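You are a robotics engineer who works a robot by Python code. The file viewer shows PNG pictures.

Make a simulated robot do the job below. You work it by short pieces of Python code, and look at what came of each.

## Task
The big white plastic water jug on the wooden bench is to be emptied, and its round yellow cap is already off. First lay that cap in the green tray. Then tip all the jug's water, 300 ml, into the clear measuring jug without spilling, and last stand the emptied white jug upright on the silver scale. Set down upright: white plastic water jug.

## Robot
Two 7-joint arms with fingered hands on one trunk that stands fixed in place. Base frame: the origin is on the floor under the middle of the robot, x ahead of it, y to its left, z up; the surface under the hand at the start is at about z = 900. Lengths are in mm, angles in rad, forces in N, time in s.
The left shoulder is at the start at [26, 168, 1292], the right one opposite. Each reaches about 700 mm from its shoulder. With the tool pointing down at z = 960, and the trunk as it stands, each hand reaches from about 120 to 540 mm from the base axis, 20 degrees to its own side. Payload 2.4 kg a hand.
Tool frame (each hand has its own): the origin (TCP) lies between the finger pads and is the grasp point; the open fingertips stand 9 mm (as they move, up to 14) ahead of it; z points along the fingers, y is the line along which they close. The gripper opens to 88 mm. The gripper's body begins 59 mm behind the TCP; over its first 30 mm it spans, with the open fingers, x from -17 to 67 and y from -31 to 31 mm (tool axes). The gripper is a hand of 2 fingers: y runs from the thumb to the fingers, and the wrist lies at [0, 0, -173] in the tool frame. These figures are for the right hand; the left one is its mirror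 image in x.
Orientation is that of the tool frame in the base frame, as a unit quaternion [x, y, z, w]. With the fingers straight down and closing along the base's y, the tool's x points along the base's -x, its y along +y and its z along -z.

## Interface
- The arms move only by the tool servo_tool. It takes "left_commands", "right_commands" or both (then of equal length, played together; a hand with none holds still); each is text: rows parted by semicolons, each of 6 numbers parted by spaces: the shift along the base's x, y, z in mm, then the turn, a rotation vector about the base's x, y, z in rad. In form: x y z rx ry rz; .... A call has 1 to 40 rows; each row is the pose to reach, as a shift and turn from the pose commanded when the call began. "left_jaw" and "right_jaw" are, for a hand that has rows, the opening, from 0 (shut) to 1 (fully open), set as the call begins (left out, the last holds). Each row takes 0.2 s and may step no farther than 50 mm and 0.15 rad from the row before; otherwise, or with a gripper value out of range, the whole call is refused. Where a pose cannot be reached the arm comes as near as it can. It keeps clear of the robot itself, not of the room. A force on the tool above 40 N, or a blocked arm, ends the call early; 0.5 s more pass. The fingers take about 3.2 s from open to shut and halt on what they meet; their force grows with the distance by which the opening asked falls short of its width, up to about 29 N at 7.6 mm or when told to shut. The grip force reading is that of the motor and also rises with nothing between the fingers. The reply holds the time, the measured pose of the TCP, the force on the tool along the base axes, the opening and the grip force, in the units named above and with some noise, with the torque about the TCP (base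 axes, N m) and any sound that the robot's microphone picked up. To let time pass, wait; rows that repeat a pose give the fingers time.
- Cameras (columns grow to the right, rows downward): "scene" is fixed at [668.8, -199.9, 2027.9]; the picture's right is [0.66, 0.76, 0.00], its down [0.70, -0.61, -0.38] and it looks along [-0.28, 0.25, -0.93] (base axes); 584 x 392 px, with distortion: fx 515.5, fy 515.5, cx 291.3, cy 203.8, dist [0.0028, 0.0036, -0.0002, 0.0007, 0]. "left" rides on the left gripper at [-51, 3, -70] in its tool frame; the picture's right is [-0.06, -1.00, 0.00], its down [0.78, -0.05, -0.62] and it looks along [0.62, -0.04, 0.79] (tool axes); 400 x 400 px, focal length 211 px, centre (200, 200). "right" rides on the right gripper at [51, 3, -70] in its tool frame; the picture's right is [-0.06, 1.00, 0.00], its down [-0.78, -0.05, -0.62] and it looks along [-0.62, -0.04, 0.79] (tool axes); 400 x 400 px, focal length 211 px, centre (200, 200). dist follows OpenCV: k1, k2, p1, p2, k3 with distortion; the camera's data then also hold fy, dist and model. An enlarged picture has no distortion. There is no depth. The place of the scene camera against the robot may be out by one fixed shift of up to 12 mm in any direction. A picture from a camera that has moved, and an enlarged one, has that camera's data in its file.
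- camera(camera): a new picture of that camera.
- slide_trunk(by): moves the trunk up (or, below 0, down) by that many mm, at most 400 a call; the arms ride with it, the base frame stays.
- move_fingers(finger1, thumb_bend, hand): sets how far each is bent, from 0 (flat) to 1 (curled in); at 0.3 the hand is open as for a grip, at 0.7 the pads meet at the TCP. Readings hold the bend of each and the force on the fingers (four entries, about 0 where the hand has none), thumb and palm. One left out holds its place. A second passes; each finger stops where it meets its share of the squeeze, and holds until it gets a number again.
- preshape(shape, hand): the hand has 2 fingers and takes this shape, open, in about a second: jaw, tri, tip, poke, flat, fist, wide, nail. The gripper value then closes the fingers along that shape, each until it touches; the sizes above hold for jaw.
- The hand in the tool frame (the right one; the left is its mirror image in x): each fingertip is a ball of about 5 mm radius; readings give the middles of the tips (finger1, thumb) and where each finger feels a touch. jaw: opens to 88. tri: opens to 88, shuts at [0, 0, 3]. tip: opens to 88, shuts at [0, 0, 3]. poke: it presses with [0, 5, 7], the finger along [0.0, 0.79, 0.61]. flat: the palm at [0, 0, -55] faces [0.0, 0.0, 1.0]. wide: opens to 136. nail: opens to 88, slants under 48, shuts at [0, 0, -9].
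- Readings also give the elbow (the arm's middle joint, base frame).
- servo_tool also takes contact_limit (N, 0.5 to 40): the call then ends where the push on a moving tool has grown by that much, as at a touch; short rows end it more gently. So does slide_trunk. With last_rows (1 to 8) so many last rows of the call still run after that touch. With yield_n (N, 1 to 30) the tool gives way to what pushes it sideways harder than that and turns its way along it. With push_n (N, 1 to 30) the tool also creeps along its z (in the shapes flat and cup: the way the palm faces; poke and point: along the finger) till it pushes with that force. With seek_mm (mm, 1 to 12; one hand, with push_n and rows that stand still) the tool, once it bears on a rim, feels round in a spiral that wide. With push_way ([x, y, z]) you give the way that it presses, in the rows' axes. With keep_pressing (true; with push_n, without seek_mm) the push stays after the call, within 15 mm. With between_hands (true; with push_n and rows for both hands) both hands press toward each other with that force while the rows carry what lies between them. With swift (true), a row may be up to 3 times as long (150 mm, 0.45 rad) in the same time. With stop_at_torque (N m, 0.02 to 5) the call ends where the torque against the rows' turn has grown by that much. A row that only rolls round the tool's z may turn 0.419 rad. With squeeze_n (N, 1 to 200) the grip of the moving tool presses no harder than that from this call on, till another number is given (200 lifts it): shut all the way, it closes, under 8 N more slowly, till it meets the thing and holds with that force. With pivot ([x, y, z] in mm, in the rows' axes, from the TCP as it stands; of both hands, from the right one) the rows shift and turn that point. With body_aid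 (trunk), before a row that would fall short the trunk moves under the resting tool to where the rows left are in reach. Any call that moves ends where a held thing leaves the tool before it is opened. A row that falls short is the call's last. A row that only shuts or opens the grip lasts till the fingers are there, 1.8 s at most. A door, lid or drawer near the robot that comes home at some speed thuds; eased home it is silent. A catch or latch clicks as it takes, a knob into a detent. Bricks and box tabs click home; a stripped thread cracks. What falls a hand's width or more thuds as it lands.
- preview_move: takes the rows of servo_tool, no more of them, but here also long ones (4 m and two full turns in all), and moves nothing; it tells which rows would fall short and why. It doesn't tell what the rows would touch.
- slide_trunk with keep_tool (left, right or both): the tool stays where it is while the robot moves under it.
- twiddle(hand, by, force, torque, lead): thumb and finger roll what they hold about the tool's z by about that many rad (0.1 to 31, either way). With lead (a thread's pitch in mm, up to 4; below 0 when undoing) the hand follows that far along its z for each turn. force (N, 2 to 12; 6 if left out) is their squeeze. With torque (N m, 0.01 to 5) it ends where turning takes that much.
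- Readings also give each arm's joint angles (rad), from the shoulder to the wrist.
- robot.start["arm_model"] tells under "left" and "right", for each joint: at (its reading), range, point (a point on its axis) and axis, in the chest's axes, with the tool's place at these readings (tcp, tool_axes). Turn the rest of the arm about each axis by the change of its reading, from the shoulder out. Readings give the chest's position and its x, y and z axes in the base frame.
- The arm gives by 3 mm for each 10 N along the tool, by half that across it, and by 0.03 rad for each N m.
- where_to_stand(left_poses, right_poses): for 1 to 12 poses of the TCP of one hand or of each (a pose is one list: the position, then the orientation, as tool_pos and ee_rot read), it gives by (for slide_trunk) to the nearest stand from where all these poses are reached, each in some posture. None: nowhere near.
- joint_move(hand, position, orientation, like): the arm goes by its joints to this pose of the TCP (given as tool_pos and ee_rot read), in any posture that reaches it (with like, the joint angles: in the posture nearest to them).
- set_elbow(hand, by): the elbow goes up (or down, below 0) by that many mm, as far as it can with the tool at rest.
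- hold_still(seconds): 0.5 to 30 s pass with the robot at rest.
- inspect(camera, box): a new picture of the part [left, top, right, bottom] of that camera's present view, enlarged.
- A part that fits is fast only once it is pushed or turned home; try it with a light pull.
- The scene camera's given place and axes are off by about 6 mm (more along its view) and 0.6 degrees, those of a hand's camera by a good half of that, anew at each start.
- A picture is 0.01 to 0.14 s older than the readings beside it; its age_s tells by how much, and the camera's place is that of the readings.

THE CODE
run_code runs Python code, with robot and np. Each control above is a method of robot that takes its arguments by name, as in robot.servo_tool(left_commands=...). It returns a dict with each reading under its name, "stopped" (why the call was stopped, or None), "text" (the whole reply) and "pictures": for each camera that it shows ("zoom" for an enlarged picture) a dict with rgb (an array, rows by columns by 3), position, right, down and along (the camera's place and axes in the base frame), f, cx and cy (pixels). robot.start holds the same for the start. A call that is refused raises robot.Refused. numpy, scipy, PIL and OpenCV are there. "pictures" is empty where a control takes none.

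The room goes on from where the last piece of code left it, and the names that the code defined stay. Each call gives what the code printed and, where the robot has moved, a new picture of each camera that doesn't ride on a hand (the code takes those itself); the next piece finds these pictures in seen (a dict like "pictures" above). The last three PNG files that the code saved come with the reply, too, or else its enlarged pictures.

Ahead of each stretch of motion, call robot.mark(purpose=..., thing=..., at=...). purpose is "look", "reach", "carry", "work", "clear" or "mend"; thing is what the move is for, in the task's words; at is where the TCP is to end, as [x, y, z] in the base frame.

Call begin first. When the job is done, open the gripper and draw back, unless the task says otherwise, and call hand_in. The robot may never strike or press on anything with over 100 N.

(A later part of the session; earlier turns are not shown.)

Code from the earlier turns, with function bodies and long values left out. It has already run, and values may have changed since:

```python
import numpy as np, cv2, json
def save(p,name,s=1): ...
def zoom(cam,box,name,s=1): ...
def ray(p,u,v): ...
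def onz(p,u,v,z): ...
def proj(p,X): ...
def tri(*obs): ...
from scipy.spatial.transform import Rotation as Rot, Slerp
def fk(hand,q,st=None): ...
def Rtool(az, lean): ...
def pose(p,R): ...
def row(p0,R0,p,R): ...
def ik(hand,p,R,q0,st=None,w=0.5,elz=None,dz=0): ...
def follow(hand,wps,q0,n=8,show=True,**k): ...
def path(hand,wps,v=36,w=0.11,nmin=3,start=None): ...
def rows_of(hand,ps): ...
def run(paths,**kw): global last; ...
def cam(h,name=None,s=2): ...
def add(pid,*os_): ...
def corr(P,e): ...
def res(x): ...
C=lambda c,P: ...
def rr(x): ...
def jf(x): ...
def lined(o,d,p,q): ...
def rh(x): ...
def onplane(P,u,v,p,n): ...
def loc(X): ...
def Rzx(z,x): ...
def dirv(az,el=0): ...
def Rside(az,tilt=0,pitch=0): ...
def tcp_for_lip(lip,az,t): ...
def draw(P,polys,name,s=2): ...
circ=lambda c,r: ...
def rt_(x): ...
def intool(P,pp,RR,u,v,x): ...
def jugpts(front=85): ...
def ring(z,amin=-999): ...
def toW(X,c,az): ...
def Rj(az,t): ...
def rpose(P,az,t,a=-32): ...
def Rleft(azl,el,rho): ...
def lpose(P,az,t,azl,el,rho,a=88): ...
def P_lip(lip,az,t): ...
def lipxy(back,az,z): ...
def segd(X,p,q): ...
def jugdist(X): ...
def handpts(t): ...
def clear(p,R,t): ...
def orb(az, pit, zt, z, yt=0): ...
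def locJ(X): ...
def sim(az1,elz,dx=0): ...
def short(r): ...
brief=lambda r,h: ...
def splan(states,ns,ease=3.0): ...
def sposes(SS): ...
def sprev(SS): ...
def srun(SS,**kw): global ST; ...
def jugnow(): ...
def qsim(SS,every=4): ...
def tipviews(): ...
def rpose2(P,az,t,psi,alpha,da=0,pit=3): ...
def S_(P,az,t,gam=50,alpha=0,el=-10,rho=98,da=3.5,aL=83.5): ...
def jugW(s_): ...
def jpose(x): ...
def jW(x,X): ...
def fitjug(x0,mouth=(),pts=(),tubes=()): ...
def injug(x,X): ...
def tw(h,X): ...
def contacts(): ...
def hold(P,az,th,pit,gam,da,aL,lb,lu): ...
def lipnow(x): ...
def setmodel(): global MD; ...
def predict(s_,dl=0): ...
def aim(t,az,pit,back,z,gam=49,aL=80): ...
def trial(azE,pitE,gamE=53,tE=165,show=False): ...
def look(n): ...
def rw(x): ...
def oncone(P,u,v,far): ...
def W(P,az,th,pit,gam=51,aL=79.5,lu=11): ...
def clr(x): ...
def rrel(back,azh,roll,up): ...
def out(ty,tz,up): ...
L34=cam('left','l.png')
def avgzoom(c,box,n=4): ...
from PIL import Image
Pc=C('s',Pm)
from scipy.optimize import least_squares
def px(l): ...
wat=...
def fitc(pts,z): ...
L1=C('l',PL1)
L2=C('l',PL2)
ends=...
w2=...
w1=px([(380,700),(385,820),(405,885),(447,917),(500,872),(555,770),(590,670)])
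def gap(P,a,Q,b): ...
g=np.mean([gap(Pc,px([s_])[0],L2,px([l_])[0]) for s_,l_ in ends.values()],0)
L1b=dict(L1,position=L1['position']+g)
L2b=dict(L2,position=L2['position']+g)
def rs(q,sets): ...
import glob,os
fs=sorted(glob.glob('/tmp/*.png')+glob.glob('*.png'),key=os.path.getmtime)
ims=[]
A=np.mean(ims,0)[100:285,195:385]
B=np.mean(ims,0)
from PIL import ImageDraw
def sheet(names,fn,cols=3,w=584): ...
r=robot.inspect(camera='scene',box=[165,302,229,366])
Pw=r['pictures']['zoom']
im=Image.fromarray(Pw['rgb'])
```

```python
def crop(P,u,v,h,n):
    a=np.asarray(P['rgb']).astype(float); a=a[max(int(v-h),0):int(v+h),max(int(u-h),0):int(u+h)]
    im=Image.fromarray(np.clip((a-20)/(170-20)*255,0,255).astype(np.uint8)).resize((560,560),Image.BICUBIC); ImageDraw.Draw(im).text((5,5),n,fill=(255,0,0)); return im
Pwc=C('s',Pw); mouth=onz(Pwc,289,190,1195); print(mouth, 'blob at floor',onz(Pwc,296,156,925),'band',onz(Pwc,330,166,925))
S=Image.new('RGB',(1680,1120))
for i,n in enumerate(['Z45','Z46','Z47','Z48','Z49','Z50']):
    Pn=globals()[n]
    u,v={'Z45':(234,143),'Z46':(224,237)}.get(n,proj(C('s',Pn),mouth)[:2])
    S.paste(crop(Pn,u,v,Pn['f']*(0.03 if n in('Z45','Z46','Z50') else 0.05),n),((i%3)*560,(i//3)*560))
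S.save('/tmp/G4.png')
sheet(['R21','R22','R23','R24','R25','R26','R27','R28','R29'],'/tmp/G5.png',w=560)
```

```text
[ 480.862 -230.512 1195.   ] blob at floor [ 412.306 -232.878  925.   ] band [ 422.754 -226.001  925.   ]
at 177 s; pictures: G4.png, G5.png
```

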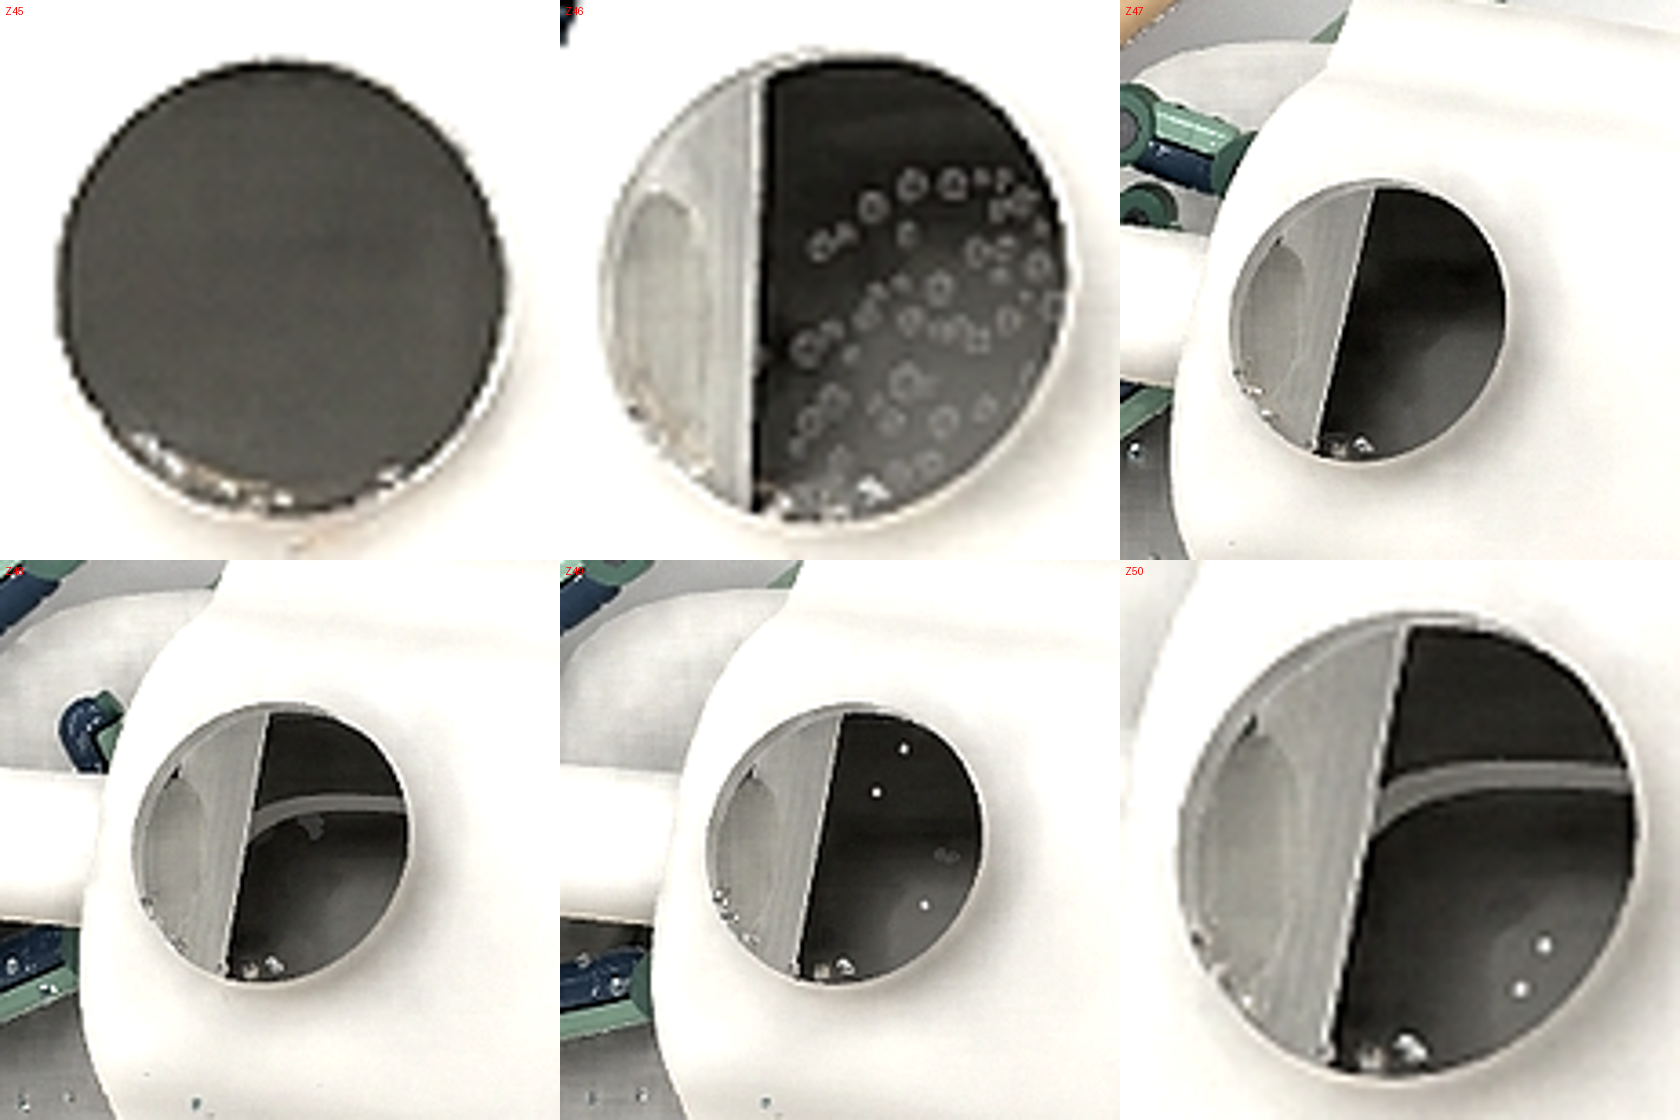

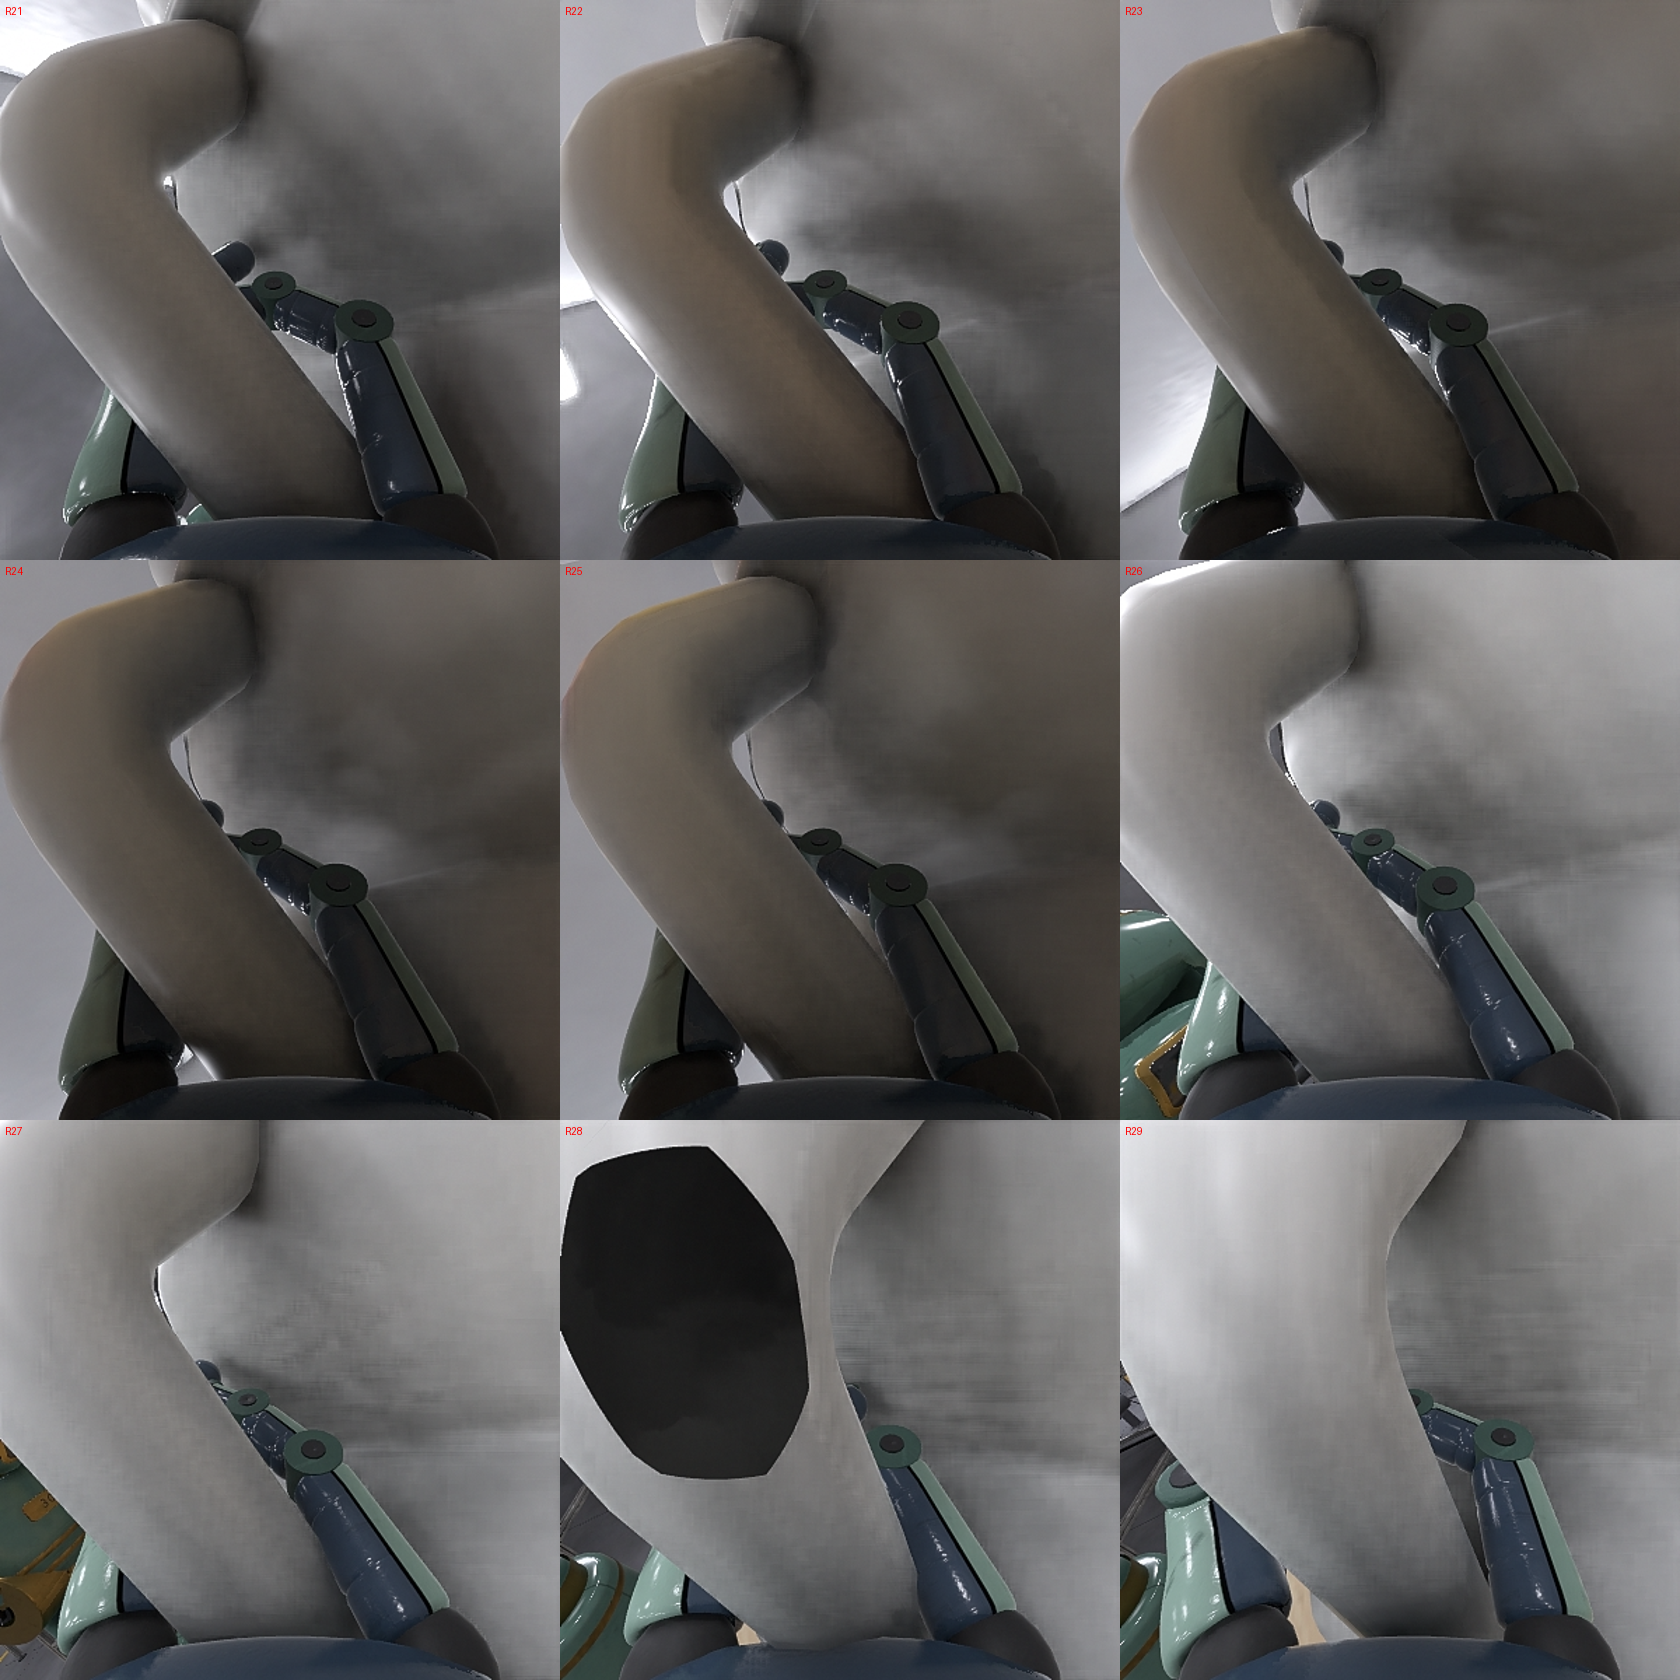

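```python
from scipy.ndimage import map_coordinates
cx0,cy0=610.2,102.1
def unwrap(P,azs,zs):
    a=np.asarray(P['rgb']).astype(float)
    X=np.array([[[cx0+(49.9+0.062*(z-944.7))*np.cos(t),cy0+(49.9+0.062*(z-944.7))*np.sin(t),z] for t in np.radians(azs)] for z in zs])
    d=X-P['position']; w=d@P['along']; u=P['cx']+P['f']*(d@P['right'])/w; v=P['cy']+P['f']*(d@P['down'])/w
    return np.stack([map_coordinates(a[...,c],[v,u],order=1) for c in range(3)],-1)
zs=np.arange(965,905,-0.2)
def strip(items,azs,fn):
    out_=[]
    for n,P in items:
        U=unwrap(P,azs,zs); im=Image.fromarray(np.clip((U-70)/(190-70)*255,0,255).astype(np.uint8)); d=ImageDraw.Draw(im); d.text((5,5),n,fill=(255,0,0))
        y=(965-944.7)/0.2
        for x in range(0,im.width,40): d.line([(x,y),(x+6,y)],fill=(255,0,0))
        out_.append(np.array(im))
    if len(out_)%2: out_.append(out_[0]*0)
    Image.fromarray(np.vstack([np.hstack(out_[i:i+2]) for i in range(0,len(out_),2)])).save(fn)
strip([(n,C('s',globals()[n])) for n in ('Z40','Z41','Z42','Z43','Z44','Z45')],np.arange(-130,70,0.25),'/tmp/G6.png')
strip([(n,C('l',globals()[n])) for n in ('L25','L26','L27','L28','L29','L30')],np.arange(-170,-10,0.2),'/tmp/G7.png')
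```

```text
at 177 s; pictures: G6.png, G7.png
```

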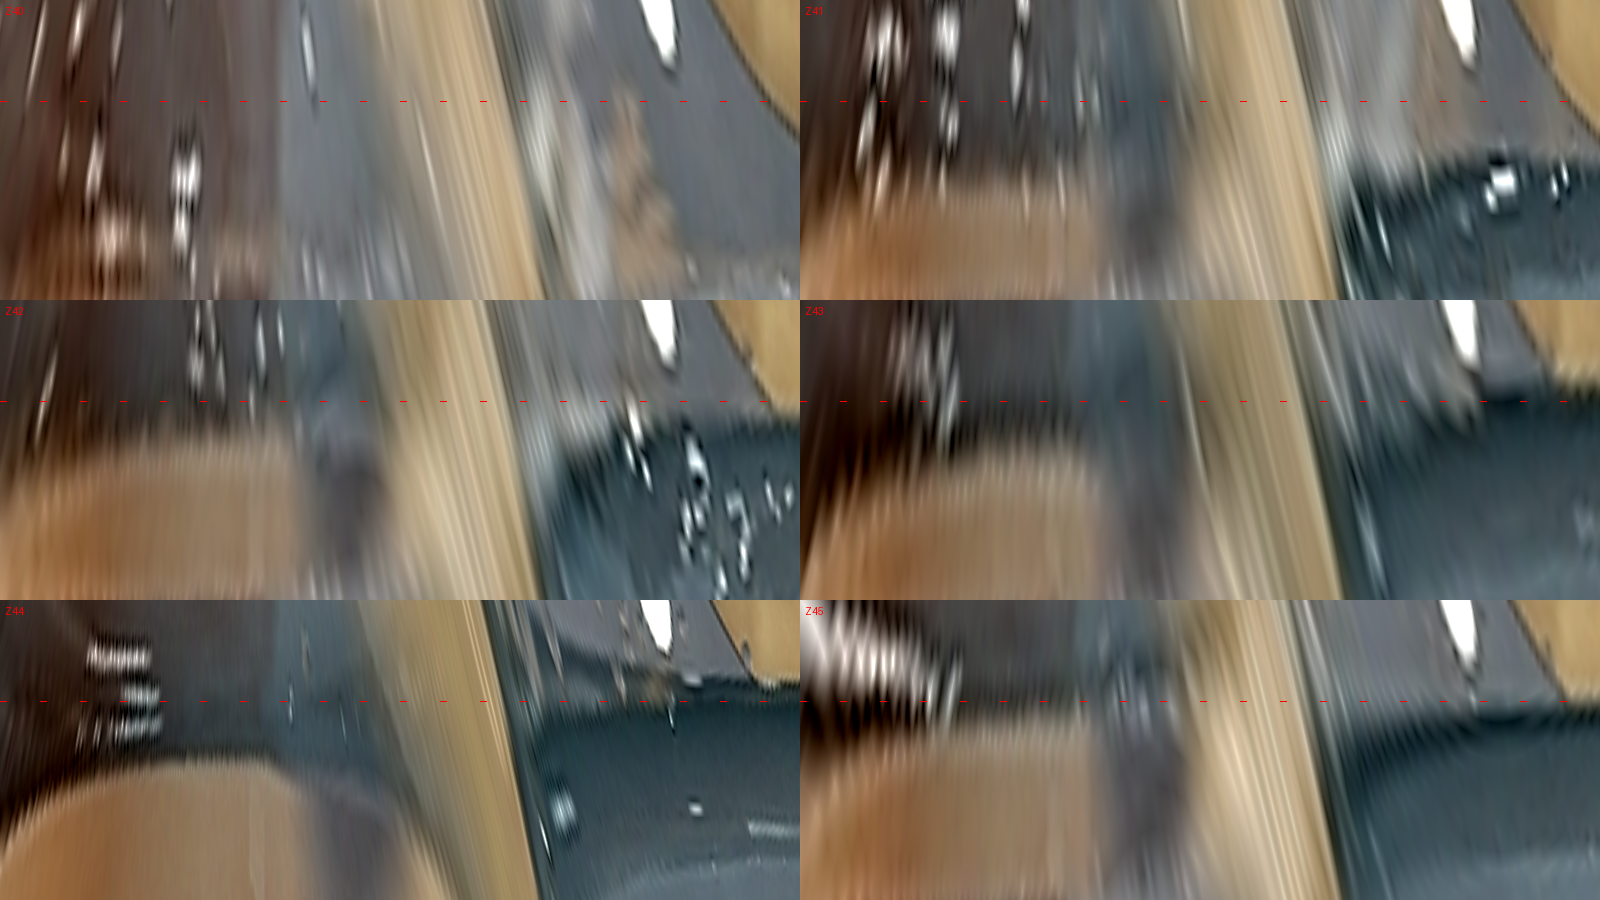

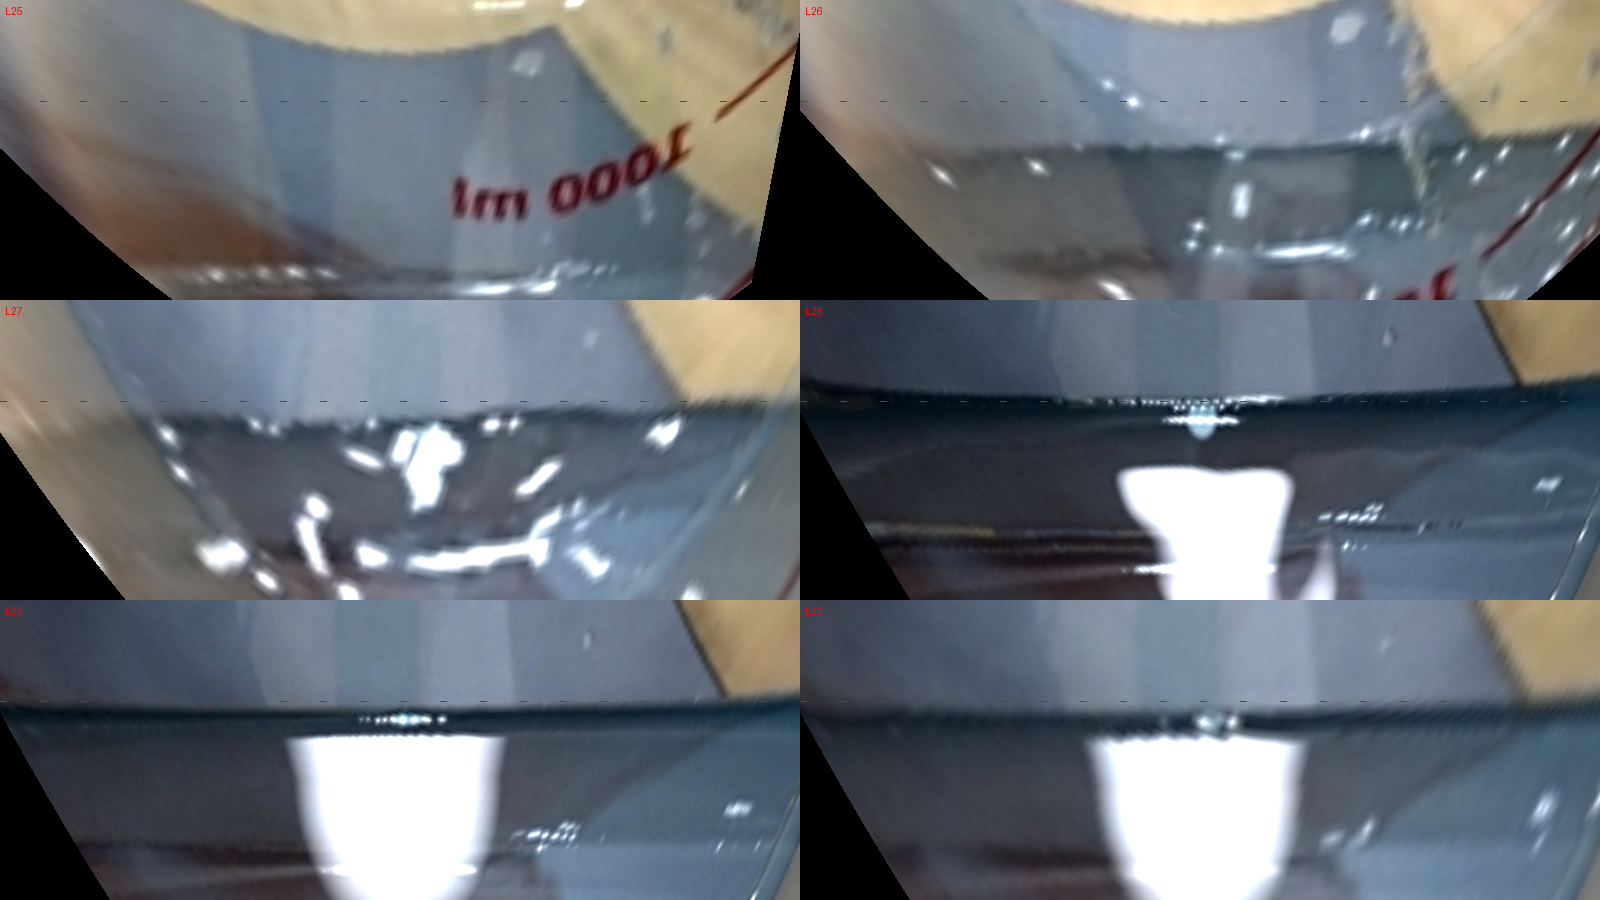

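```python
wb=px([(330,277),(230,305),(165,367),(110,450),(55,555),(12,680)])
wb1=px([(176,620),(190,740),(225,830)])
def rb(q): return np.array([np.hypot(*(onz(P,u,v,q[0])[:2]-[610.2,102.3]))-q[1] for P,pts in ((L2b,wb),(L1b,wb1)) for u,v in pts])
s=least_squares(rb,[908,48]); print('water bottom',s.x,np.round(s.fun,1))
S=Image.new('RGB',(1600,800))
for i in range(2):
    r=robot.inspect(camera='right',box=[148,222,215,289]); S.paste(Image.fromarray(r['pictures']['zoom']['rgb']).rotate(90),(0,400*i))
r=robot.inspect(camera='right',box=[140,10,290,160]); RZ=r['pictures']['zoom']; S.paste(Image.fromarray(RZ['rgb']).resize((800,800),Image.BICUBIC),(400,0))
r=robot.inspect(camera='right',box=[170,170,300,300]); S.paste(Image.fromarray(r['pictures']['zoom']['rgb']),(1200,0))
r=robot.inspect(camera='left',box=[130,180,260,310]); S.paste(Image.fromarray(r['pictures']['zoom']['rgb']).rotate(90),(1200,400))
S.save('/tmp/G8.png')
sheet(['Z40','Z41','Z42','Z43'],'/tmp/G9.png',cols=2,w=876)
r=robot.inspect(camera='scene',box=[240,150,480,370]); im=Image.fromarray(r['pictures']['zoom']['rgb']); im.resize((im.width*3,im.height*3),Image.BICUBIC).save('/tmp/G10.png')
```

```text
water bottom [908.556  48.393] [-0.6 -0.1 -0.2 -0.5 -0.1  0.   0.4 -0.2  1.3]
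at 177 s; pictures: G8.png, G9.png, G10.png
```

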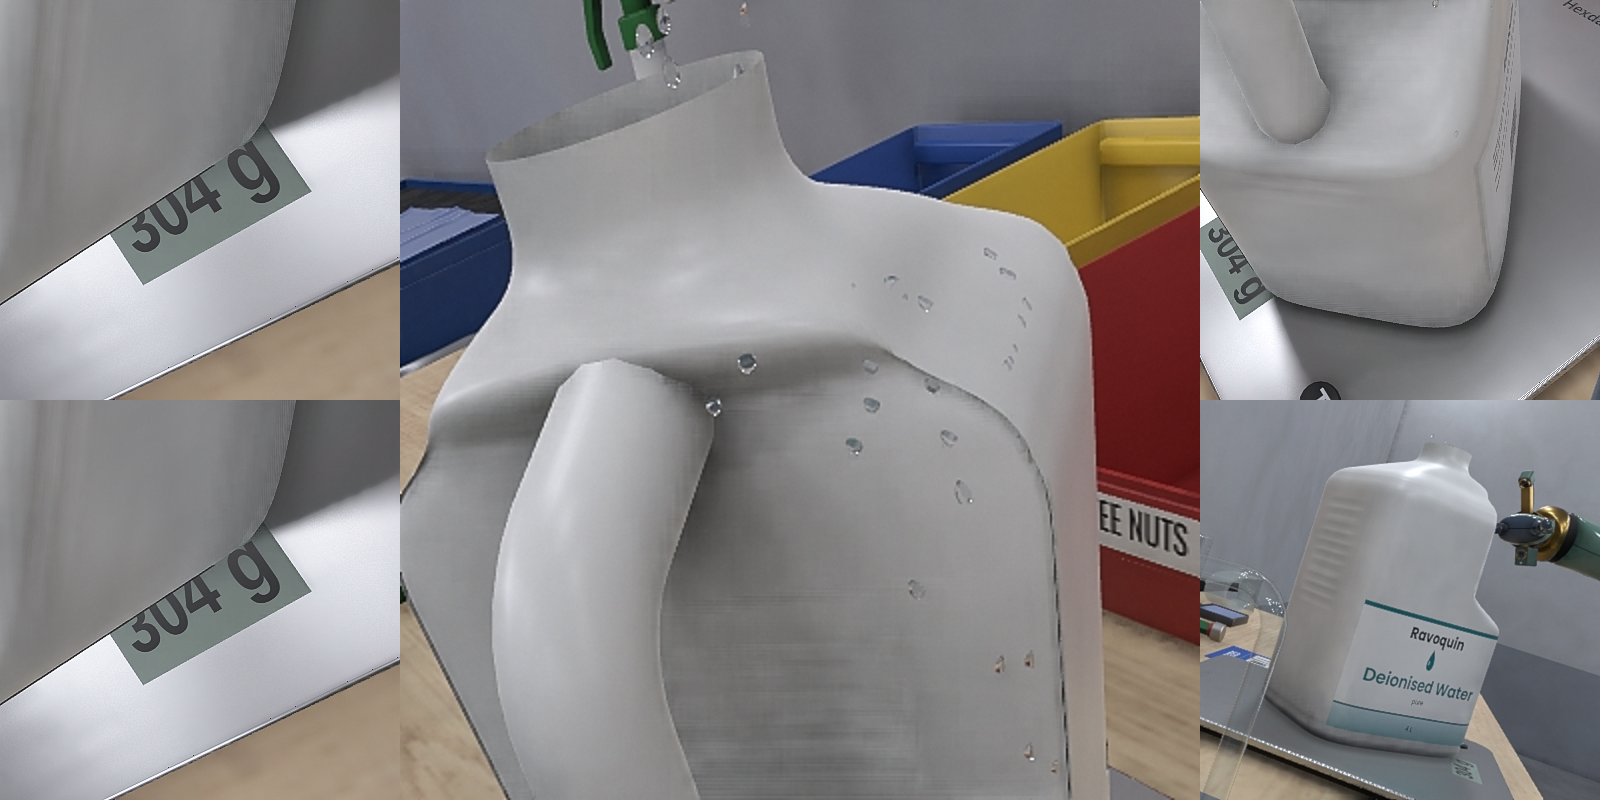

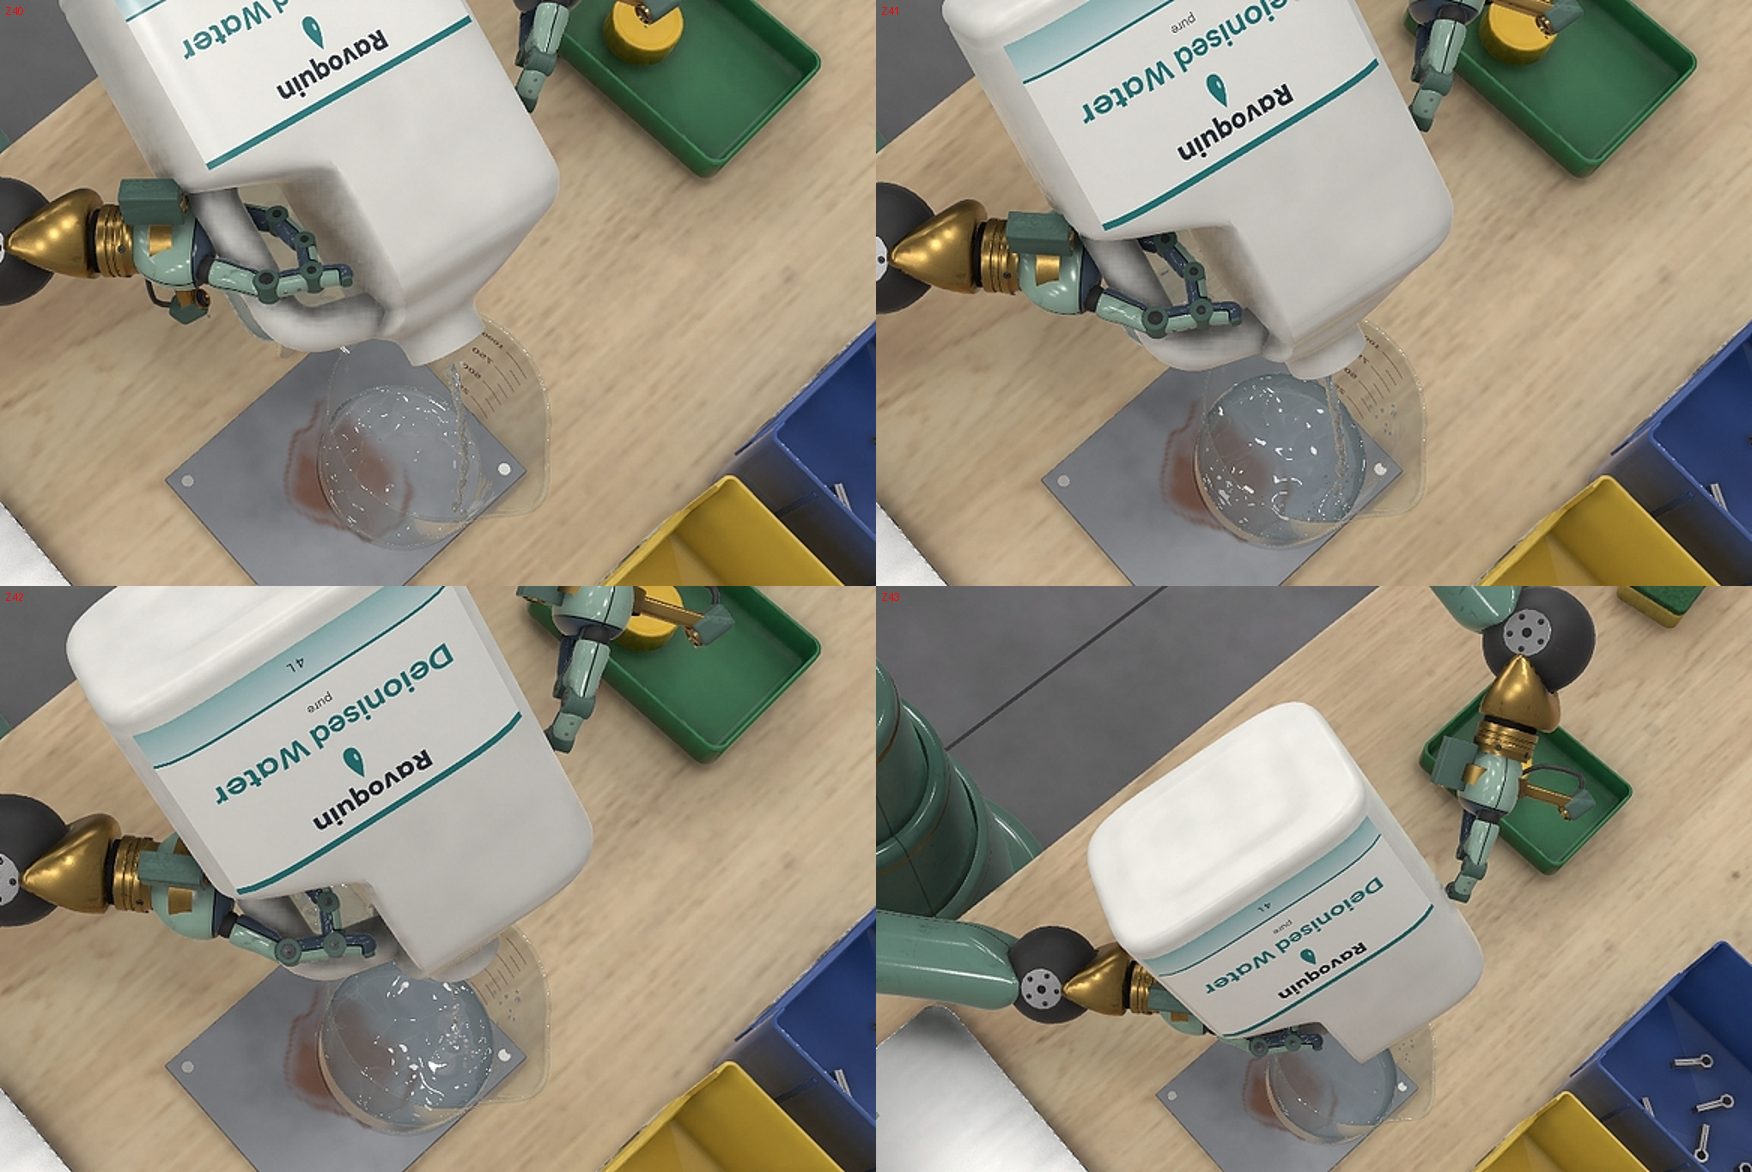

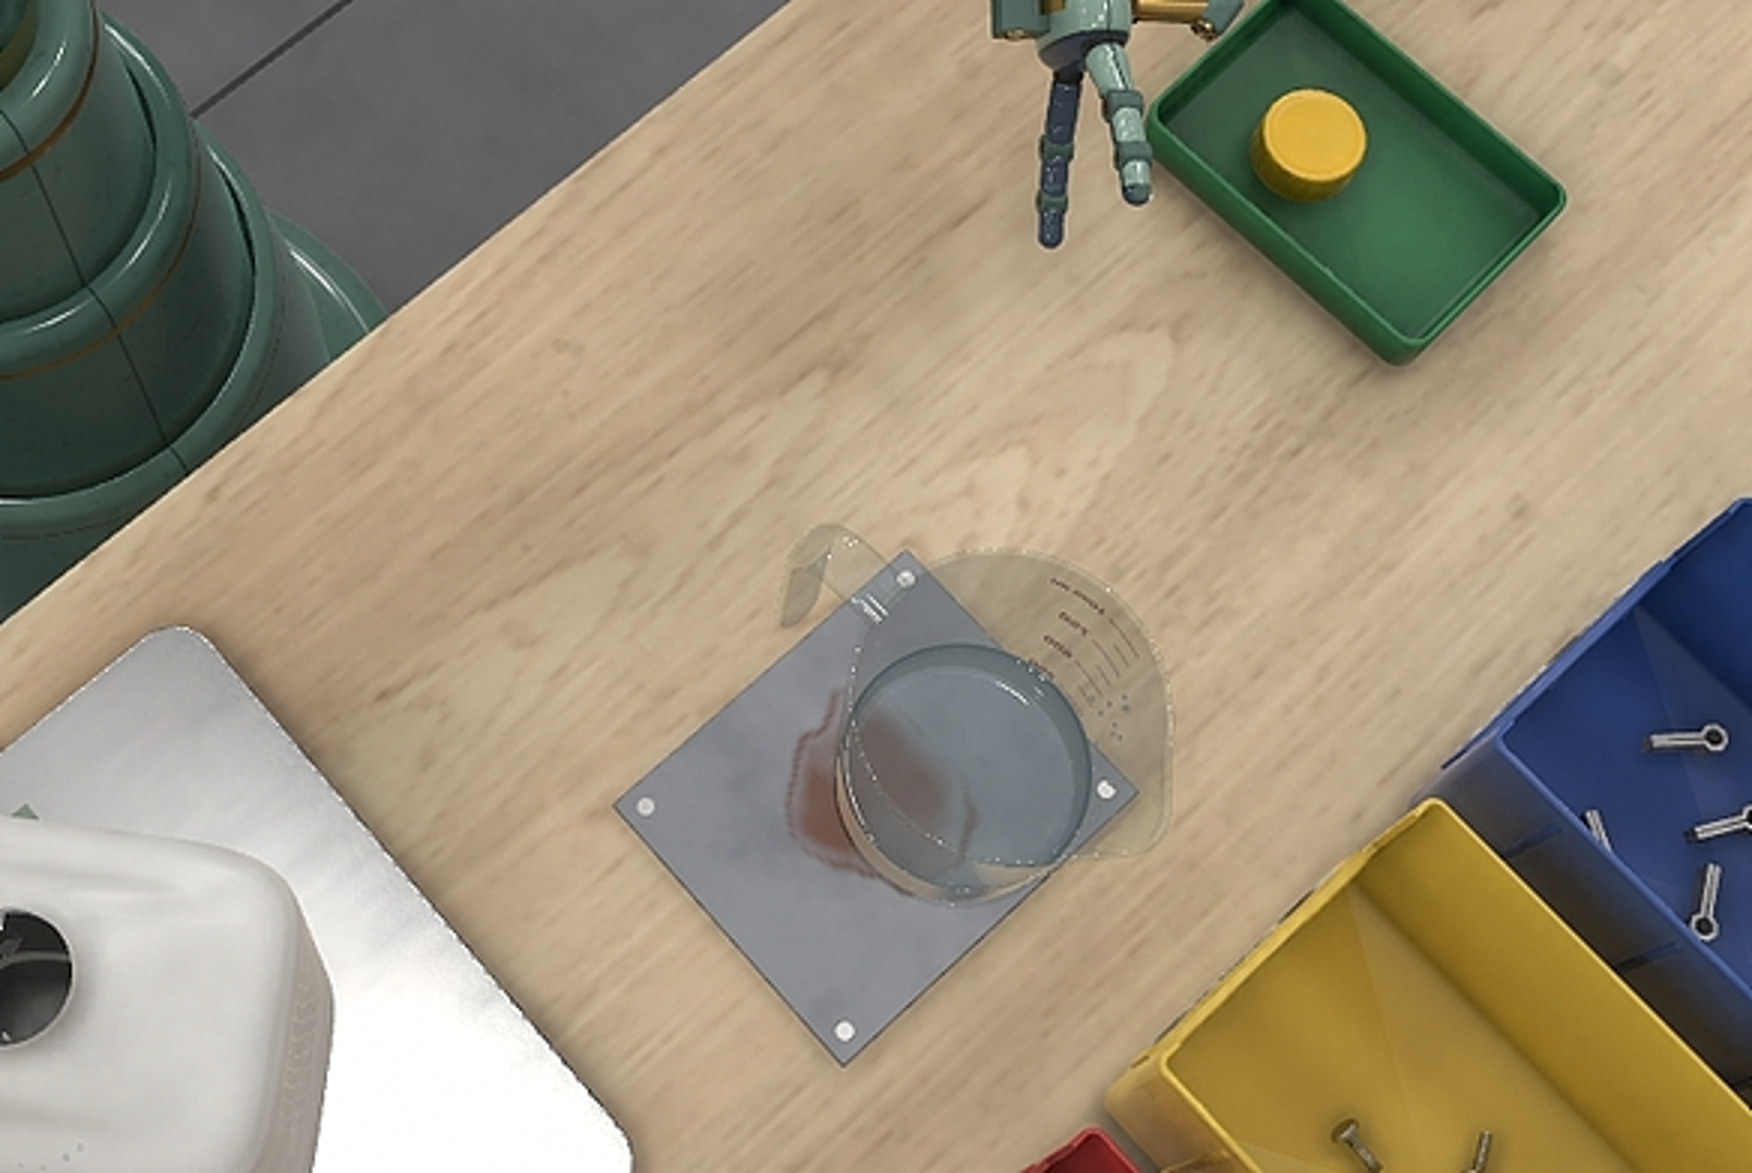

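```python
RZc=C('r',RZ)
dr=[(747,362),(713,406),(870,366),(872,404),(854,445),(933,384),(948,437),(963,491),(917,589),(1000,663),(1030,659),(1029,751),(892,281),(926,303),(990,253),(1008,272),(1027,303),(673,75),(645,42),(665,20),(744,12),(739,70)]
ds=[(324,543),(285,514),(349,663),(296,668),(238,657),(369,723),(297,743),(237,759),(111,721),(123,760),(491,674),(522,708),(752,773),(437,446),(452,465),(474,492),(522,524),(554,525),(581,519)]
h2=lambda u,v:((u+.5)/2-.5,(v+.5)/2-.5)
# mouth circle from both views
ms=[h2(*p) for p in [(585,222),(690,262),(736,370),(690,490),(565,541),(455,490),(422,385),(470,268)]]
mr=[h2(u-400,v) for u,v in [(486,160),(560,150),(640,127),(720,92),(762,56),(700,60),(600,95),(530,128)]]
def rm(q):
    T=np.linspace(0,2*np.pi,1440); X=np.c_[q[0]+q[3]*np.cos(T),q[1]+q[3]*np.sin(T),np.full_like(T,q[2])]; o=[]
    for P,pts in((Pwc,ms),(RZc,mr)):
        d=X-P['position']; w=d@P['along']; U=P['cx']+P['f']*(d@P['right'])/w; V=P['cy']+P['f']*(d@P['down'])/w
        o+=[np.hypot(U-u,V-v).min() for u,v in pts]
    return np.array(o)
sm=least_squares(rm,[481,-230,1190,24],diff_step=1e-4); print(sm.x,np.round(sm.fun,1)); M0=sm.x[:3]
yaw=np.radians(43); Rz_=Rot.from_rotvec([0,0,yaw])
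for a in ds:
    c=[]
    for b in dr:
        X,e=tri((Pwc,*h2(*a)),(RZc,*h2(b[0]-400,b[1]))); 
        if e[0]<2.0: c.append((e[0],b,np.round(Rz_.inv().apply(X-M0),1).tolist()))
    print(a,sorted(c)[:3])
```

```text
[ 475.809 -231.312 1173.586   21.24 ] [1.5 1.2 0.1 1.5 0.1 0.1 1.2 0.7 2.5 0.7 0.8 0.2 2.  1.7 1.2 0.4]
(324, 543) [(0.2, (747, 362), [-35.6, -22.2, -25.3]), (0.7, (739, 70), [-28.8, -25.9, 3.6]), (1.3, (744, 12), [-27.5, -26.8, 8.5])]
(285, 514) [(0.2, (713, 406), [-42.3, -18.7, -27.6]), (0.7, (673, 75), [-34.7, -21.5, 5.5]), (0.9, (665, 20), [-33.7, -21.8, 10.2])]
(349, 663) [(0.2, (870, 366), [-30.3, -37.1, -30.3]), (0.2, (872, 404), [-31.3, -36.8, -34.7]), (1.4, (892, 281), [-28.0, -39.4, -21.5])]
(296, 668) [(0.1, (870, 366), [-36.9, -38.7, -28.1]), (0.1, (872, 404), [-37.8, -38.4, -32.4]), (1.4, (854, 445), [-39.2, -36.8, -36.7])]
(238, 657) [(0.2, (854, 445), [-46.4, -37.7, -33.9]), (1.0, (870, 366), [-44.2, -39.5, -25.7]), (1.1, (872, 404), [-45.1, -39.2, -29.8])]
(369, 723) [(0.1, (933, 384), [-27.1, -44.3, -35.0]), (0.4, (926, 303), [-25.1, -44.6, -25.7]), (0.9, (948, 437), [-28.4, -44.8, -41.7])]
(297, 743) [(0.2, (948, 437), [-37.2, -47.7, -38.3]), (0.7, (963, 491), [-38.5, -48.1, -45.1]), (1.1, (933, 384), [-35.9, -47.2, -32.0])]
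(237, 759) [(0.1, (963, 491), [-45.8, -50.5, -41.9]), (1.0, (948, 437), [-44.4, -50.0, -35.5]), (1.6, (990, 253), [-39.8, -53.7, -17.6])]
(111, 721) [(0.0, (917, 589), [-64.7, -47.4, -44.6]), (0.8, (892, 281), [-57.1, -48.6, -13.8]), (0.9, (926, 303), [-57.3, -50.1, -16.4])]
(123, 760) [(0.2, (963, 491), [-59.8, -53.0, -35.8]), (0.6, (948, 437), [-58.5, -52.5, -30.0]), (1.4, (933, 384), [-57.3, -52.1, -24.6])]
(491, 674) [(0.2, (892, 281), [-9.9, -36.7, -26.4]), (1.0, (917, 589), [-18.2, -34.5, -69.1])]
(522, 708) [(0.2, (926, 303), [-5.9, -40.3, -31.2]), (0.2, (933, 384), [-7.8, -39.9, -41.7]), (1.2, (948, 437), [-9.1, -40.4, -49.3])]
(752, 773) [(0.3, (990, 253), [26.2, -44.9, -35.1]), (0.5, (1000, 663), [15.4, -41.0, -104.5]), (1.2, (1008, 272), [25.9, -46.2, -38.2])]
(437, 446) [(0.3, (645, 42), [-15.7, -11.3, 7.5]), (1.1, (665, 20), [-14.9, -12.8, 9.0]), (1.3, (673, 75), [-15.9, -12.4, 3.7])]
(452, 465) [(0.2, (673, 75), [-14.1, -13.2, 3.3]), (0.3, (665, 20), [-13.0, -13.6, 8.7]), (0.4, (713, 406), [-21.8, -9.6, -34.4])]
(474, 492) [(1.1, (747, 362), [-17.1, -14.0, -30.8]), (1.7, (713, 406), [-19.1, -10.8, -35.5])]
(522, 524) [(0.1, (744, 12), [-2.8, -20.3, 6.2]), (0.5, (739, 70), [-4.1, -19.1, 0.7]), (1.6, (747, 362), [-11.1, -14.7, -32.8])]
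(554, 525) [(0.3, (744, 12), [1.2, -19.5, 5.8]), (0.9, (739, 70), [-0.1, -18.3, 0.1])]
(581, 519) [(0.2, (744, 12), [4.6, -18.4, 5.5]), (0.9, (739, 70), [3.3, -17.2, -0.2])]
at 177 s; pictures: none, as the robot has not moved
```

```python
Lp=C('l',robot.camera(camera='left')['pictures']['left'])
cl=M0+Rz_.apply([0,58,-190]); u,v=proj(Lp,cl)[:2]
LZ=C('l',robot.inspect(camera='left',box=[int(u-38),int(v-38),int(u+38),int(v+38)])['pictures']['zoom'])
def samp(P,X,gray=False):
    a=np.asarray(P['rgb']).astype(float); d=X-P['position']; w=d@P['along']; u=P['cx']+P['f']*(d@P['right'])/w; v=P['cy']+P['f']*(d@P['down'])/w
    if gray: return map_coordinates(a[...,0],[v,u],order=1,cval=np.nan)
    return np.stack([map_coordinates(a[...,c],[v,u],order=1) for c in range(3)],-1)
gx=np.arange(90,-90,-0.25); gz=np.arange(-120,-260,-0.25)
GX,GZ=np.meshgrid(gx,gz)
def rect(P,hw): return samp(P,(M0+Rz_.apply(np.c_[GX.ravel(),np.full(GX.size,hw),GZ.ravel()])).reshape(*GX.shape,3))
print(L34['position'],L34['f'])
Image.fromarray(np.hstack([rect(LZ,58),rect(C('l',L34),58)]).astype(np.uint8)).save('/tmp/G11.png')
try: print(np.round(np.array(jugpts()).min(0)),np.round(np.array(jugpts()).max(0)))
except Exception as e: print(e)
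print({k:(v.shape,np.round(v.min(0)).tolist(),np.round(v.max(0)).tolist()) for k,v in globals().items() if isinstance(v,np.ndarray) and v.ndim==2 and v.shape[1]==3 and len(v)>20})
```

```text
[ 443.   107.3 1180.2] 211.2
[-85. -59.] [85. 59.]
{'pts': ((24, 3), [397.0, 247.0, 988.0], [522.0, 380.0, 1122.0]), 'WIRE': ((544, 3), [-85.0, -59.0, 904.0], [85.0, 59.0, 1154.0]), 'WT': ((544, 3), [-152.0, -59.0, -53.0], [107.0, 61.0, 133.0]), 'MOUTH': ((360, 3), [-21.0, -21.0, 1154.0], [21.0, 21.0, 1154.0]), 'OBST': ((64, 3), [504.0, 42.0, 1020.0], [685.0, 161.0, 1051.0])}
at 177 s; pictures: G11.png
```

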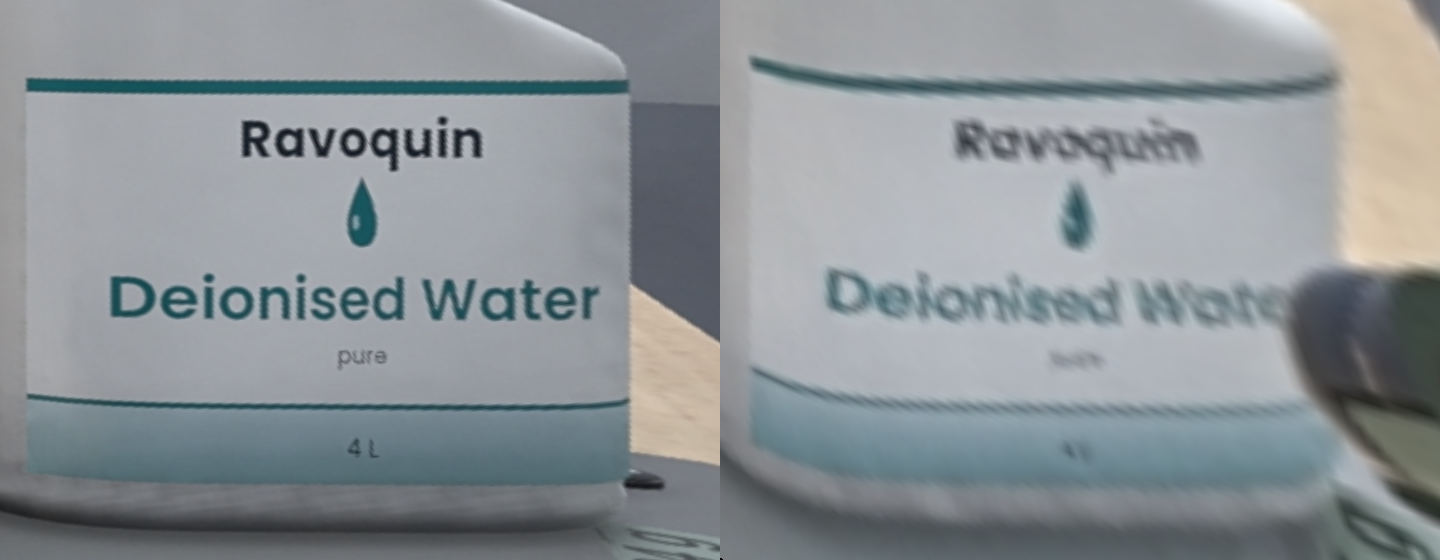

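```python
from scipy.ndimage import gaussian_filter
yy=lambda x:58.3-3*(np.abs(x)/60)**2.7
gx2=np.arange(66,-66,-0.6); gz2=np.arange(-135,-228,-0.6); GX2,GZ2=np.meshgrid(gx2,gz2); XL=np.stack([GX2,yy(GX2),GZ2],-1)
T0=samp(LZ,(M0+Rz_.apply(XL.reshape(-1,3))).reshape(XL.shape),True)
def tp(u,v): x=90-u/4; return [x,yy(x),-120-v/4]
feat=np.array([tp(255,138),tp(468,143),tp(362,225),tp(130,298),tp(590,303)])
obs={'Z40':[(378,42),(290,88),(314,30),None,(190,48)],
     'Z41':[(1283-876,96),(1190-876,150),(1215-876,86),(1325-876,14),(1090-876,113)],
     'Z42':[(420,762-586),(325,818-586),(352,758-586),(440,660-586),(225,793-586)],
     'Z43':[(1350-876,948-586),(1292-876,991-586),(1307-876,955-586),(1374-876,887-586),(1210-876,989-586)]}
poses={}
for (n,o),tl in zip(obs.items(),(105,120,134,150)):
    P=C('s',globals()[n]); idx=[i for i,p in enumerate(o) if p]; uv=np.array([o[i] for i in idx])/1.5
    R0_=Rot.from_rotvec([0,0,np.radians(80)])*Rot.from_rotvec([np.radians(tl),0,0])
    def f1(q):
        R=Rot.from_rotvec(q[3:])*R0_; X=q[:3]+R.apply(feat[idx]); return np.r_[(np.array([proj(P,x)[:2] for x in X])-uv).ravel(),(q[:3]-[595,95,1095])/15]
    s=least_squares(f1,[595,95,1095,0,0,0]); q=s.x
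    for sg in (4,2,1):
        def f2(q):
            R=Rot.from_rotvec(q[3:])*R0_; I=samp(P,(q[:3]+R.apply(XL.reshape(-1,3))).reshape(XL.shape),True)
            m=np.isfinite(I); I=np.where(m,I,np.nanmedian(I)); Tm=np.where(m,T0,np.median(T0))
            a=gaussian_filter(I,sg)-gaussian_filter(I,12); b=gaussian_filter(Tm,sg)-gaussian_filter(Tm,12)
            return (a/a.std()-b/b.std()).ravel()
        s=least_squares(f2,q,x_scale=[1,1,1,.01,.01,.01],max_nfev=30); q=s.x
    R=Rot.from_rotvec(q[3:])*R0_; gl=R.inv().apply([0,0,-1]); poses[n]=(q[:3],R)
    print(n,np.round(q[:3]),'g in jug',np.round(gl,3),'tilt',round(np.degrees(np.arccos(-gl[2])),1),'psi',round(np.degrees(np.arctan2(gl[1],gl[0]))),'rms',round(float(np.sqrt(np.mean(s.fun**2))),2))
# cavity: neck circle lofted to a rounded box
def cavity(z1=-14,z2=-45,a=81,b=55,n=5,d=1.5):
    X,Y,Zz=np.meshgrid(np.arange(-84,84,d),np.arange(-57,57,d),np.arange(-245,z1,d),indexing='ij')
    r=np.hypot(X,Y); t=np.arctan2(Y,X); rb_=(np.abs(np.cos(t)/a)**n+np.abs(np.sin(t)/b)**n)**(-1/n)
    k=np.clip((z1-Zz)/(z1-z2),0,1); m=r<19.3+(rb_-19.3)*k
    return np.c_[X[m],Y[m],Zz[m]],d**3/1000
V,dv=cavity(); print('capacity',len(V)*dv)
for n,(p,R) in poses.items():
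    gl=R.inv().apply([0,0,-1]); h=V@gl; s_=np.hypot(*gl[:2])
    print(n,'kept behind neck base',round((h>19.3*s_-14*gl[2]).sum()*dv,1),'kept below lip',round((h>19.3*s_+10*gl[2]).sum()*dv,1))
```

```text
Z40 [ 589.  113. 1096.] g in jug [ 0.034 -0.939  0.343] tilt 110.0 psi -88 rms 0.25
Z41 [ 598.  112. 1089.] g in jug [-0.079 -0.834  0.547] tilt 123.1 psi -95 rms 0.29
Z42 [ 604.  115. 1082.] g in jug [-0.236 -0.669  0.705] tilt 134.8 psi -109 rms 0.33
Z43 [ 612.  121. 1080.] g in jug [-0.389 -0.438  0.811] tilt 144.2 psi -132 rms 0.39
capacity 3611.9115
Z40 kept behind neck base 146.2 kept below lip 57.8
Z41 kept behind neck base 45.4 kept below lip 0.5
Z42 kept behind neck base 19.7 kept below lip 0.0
Z43 kept behind neck base 14.3 kept below lip 0.0
at 177 s; pictures: none, as the robot has not moved
```

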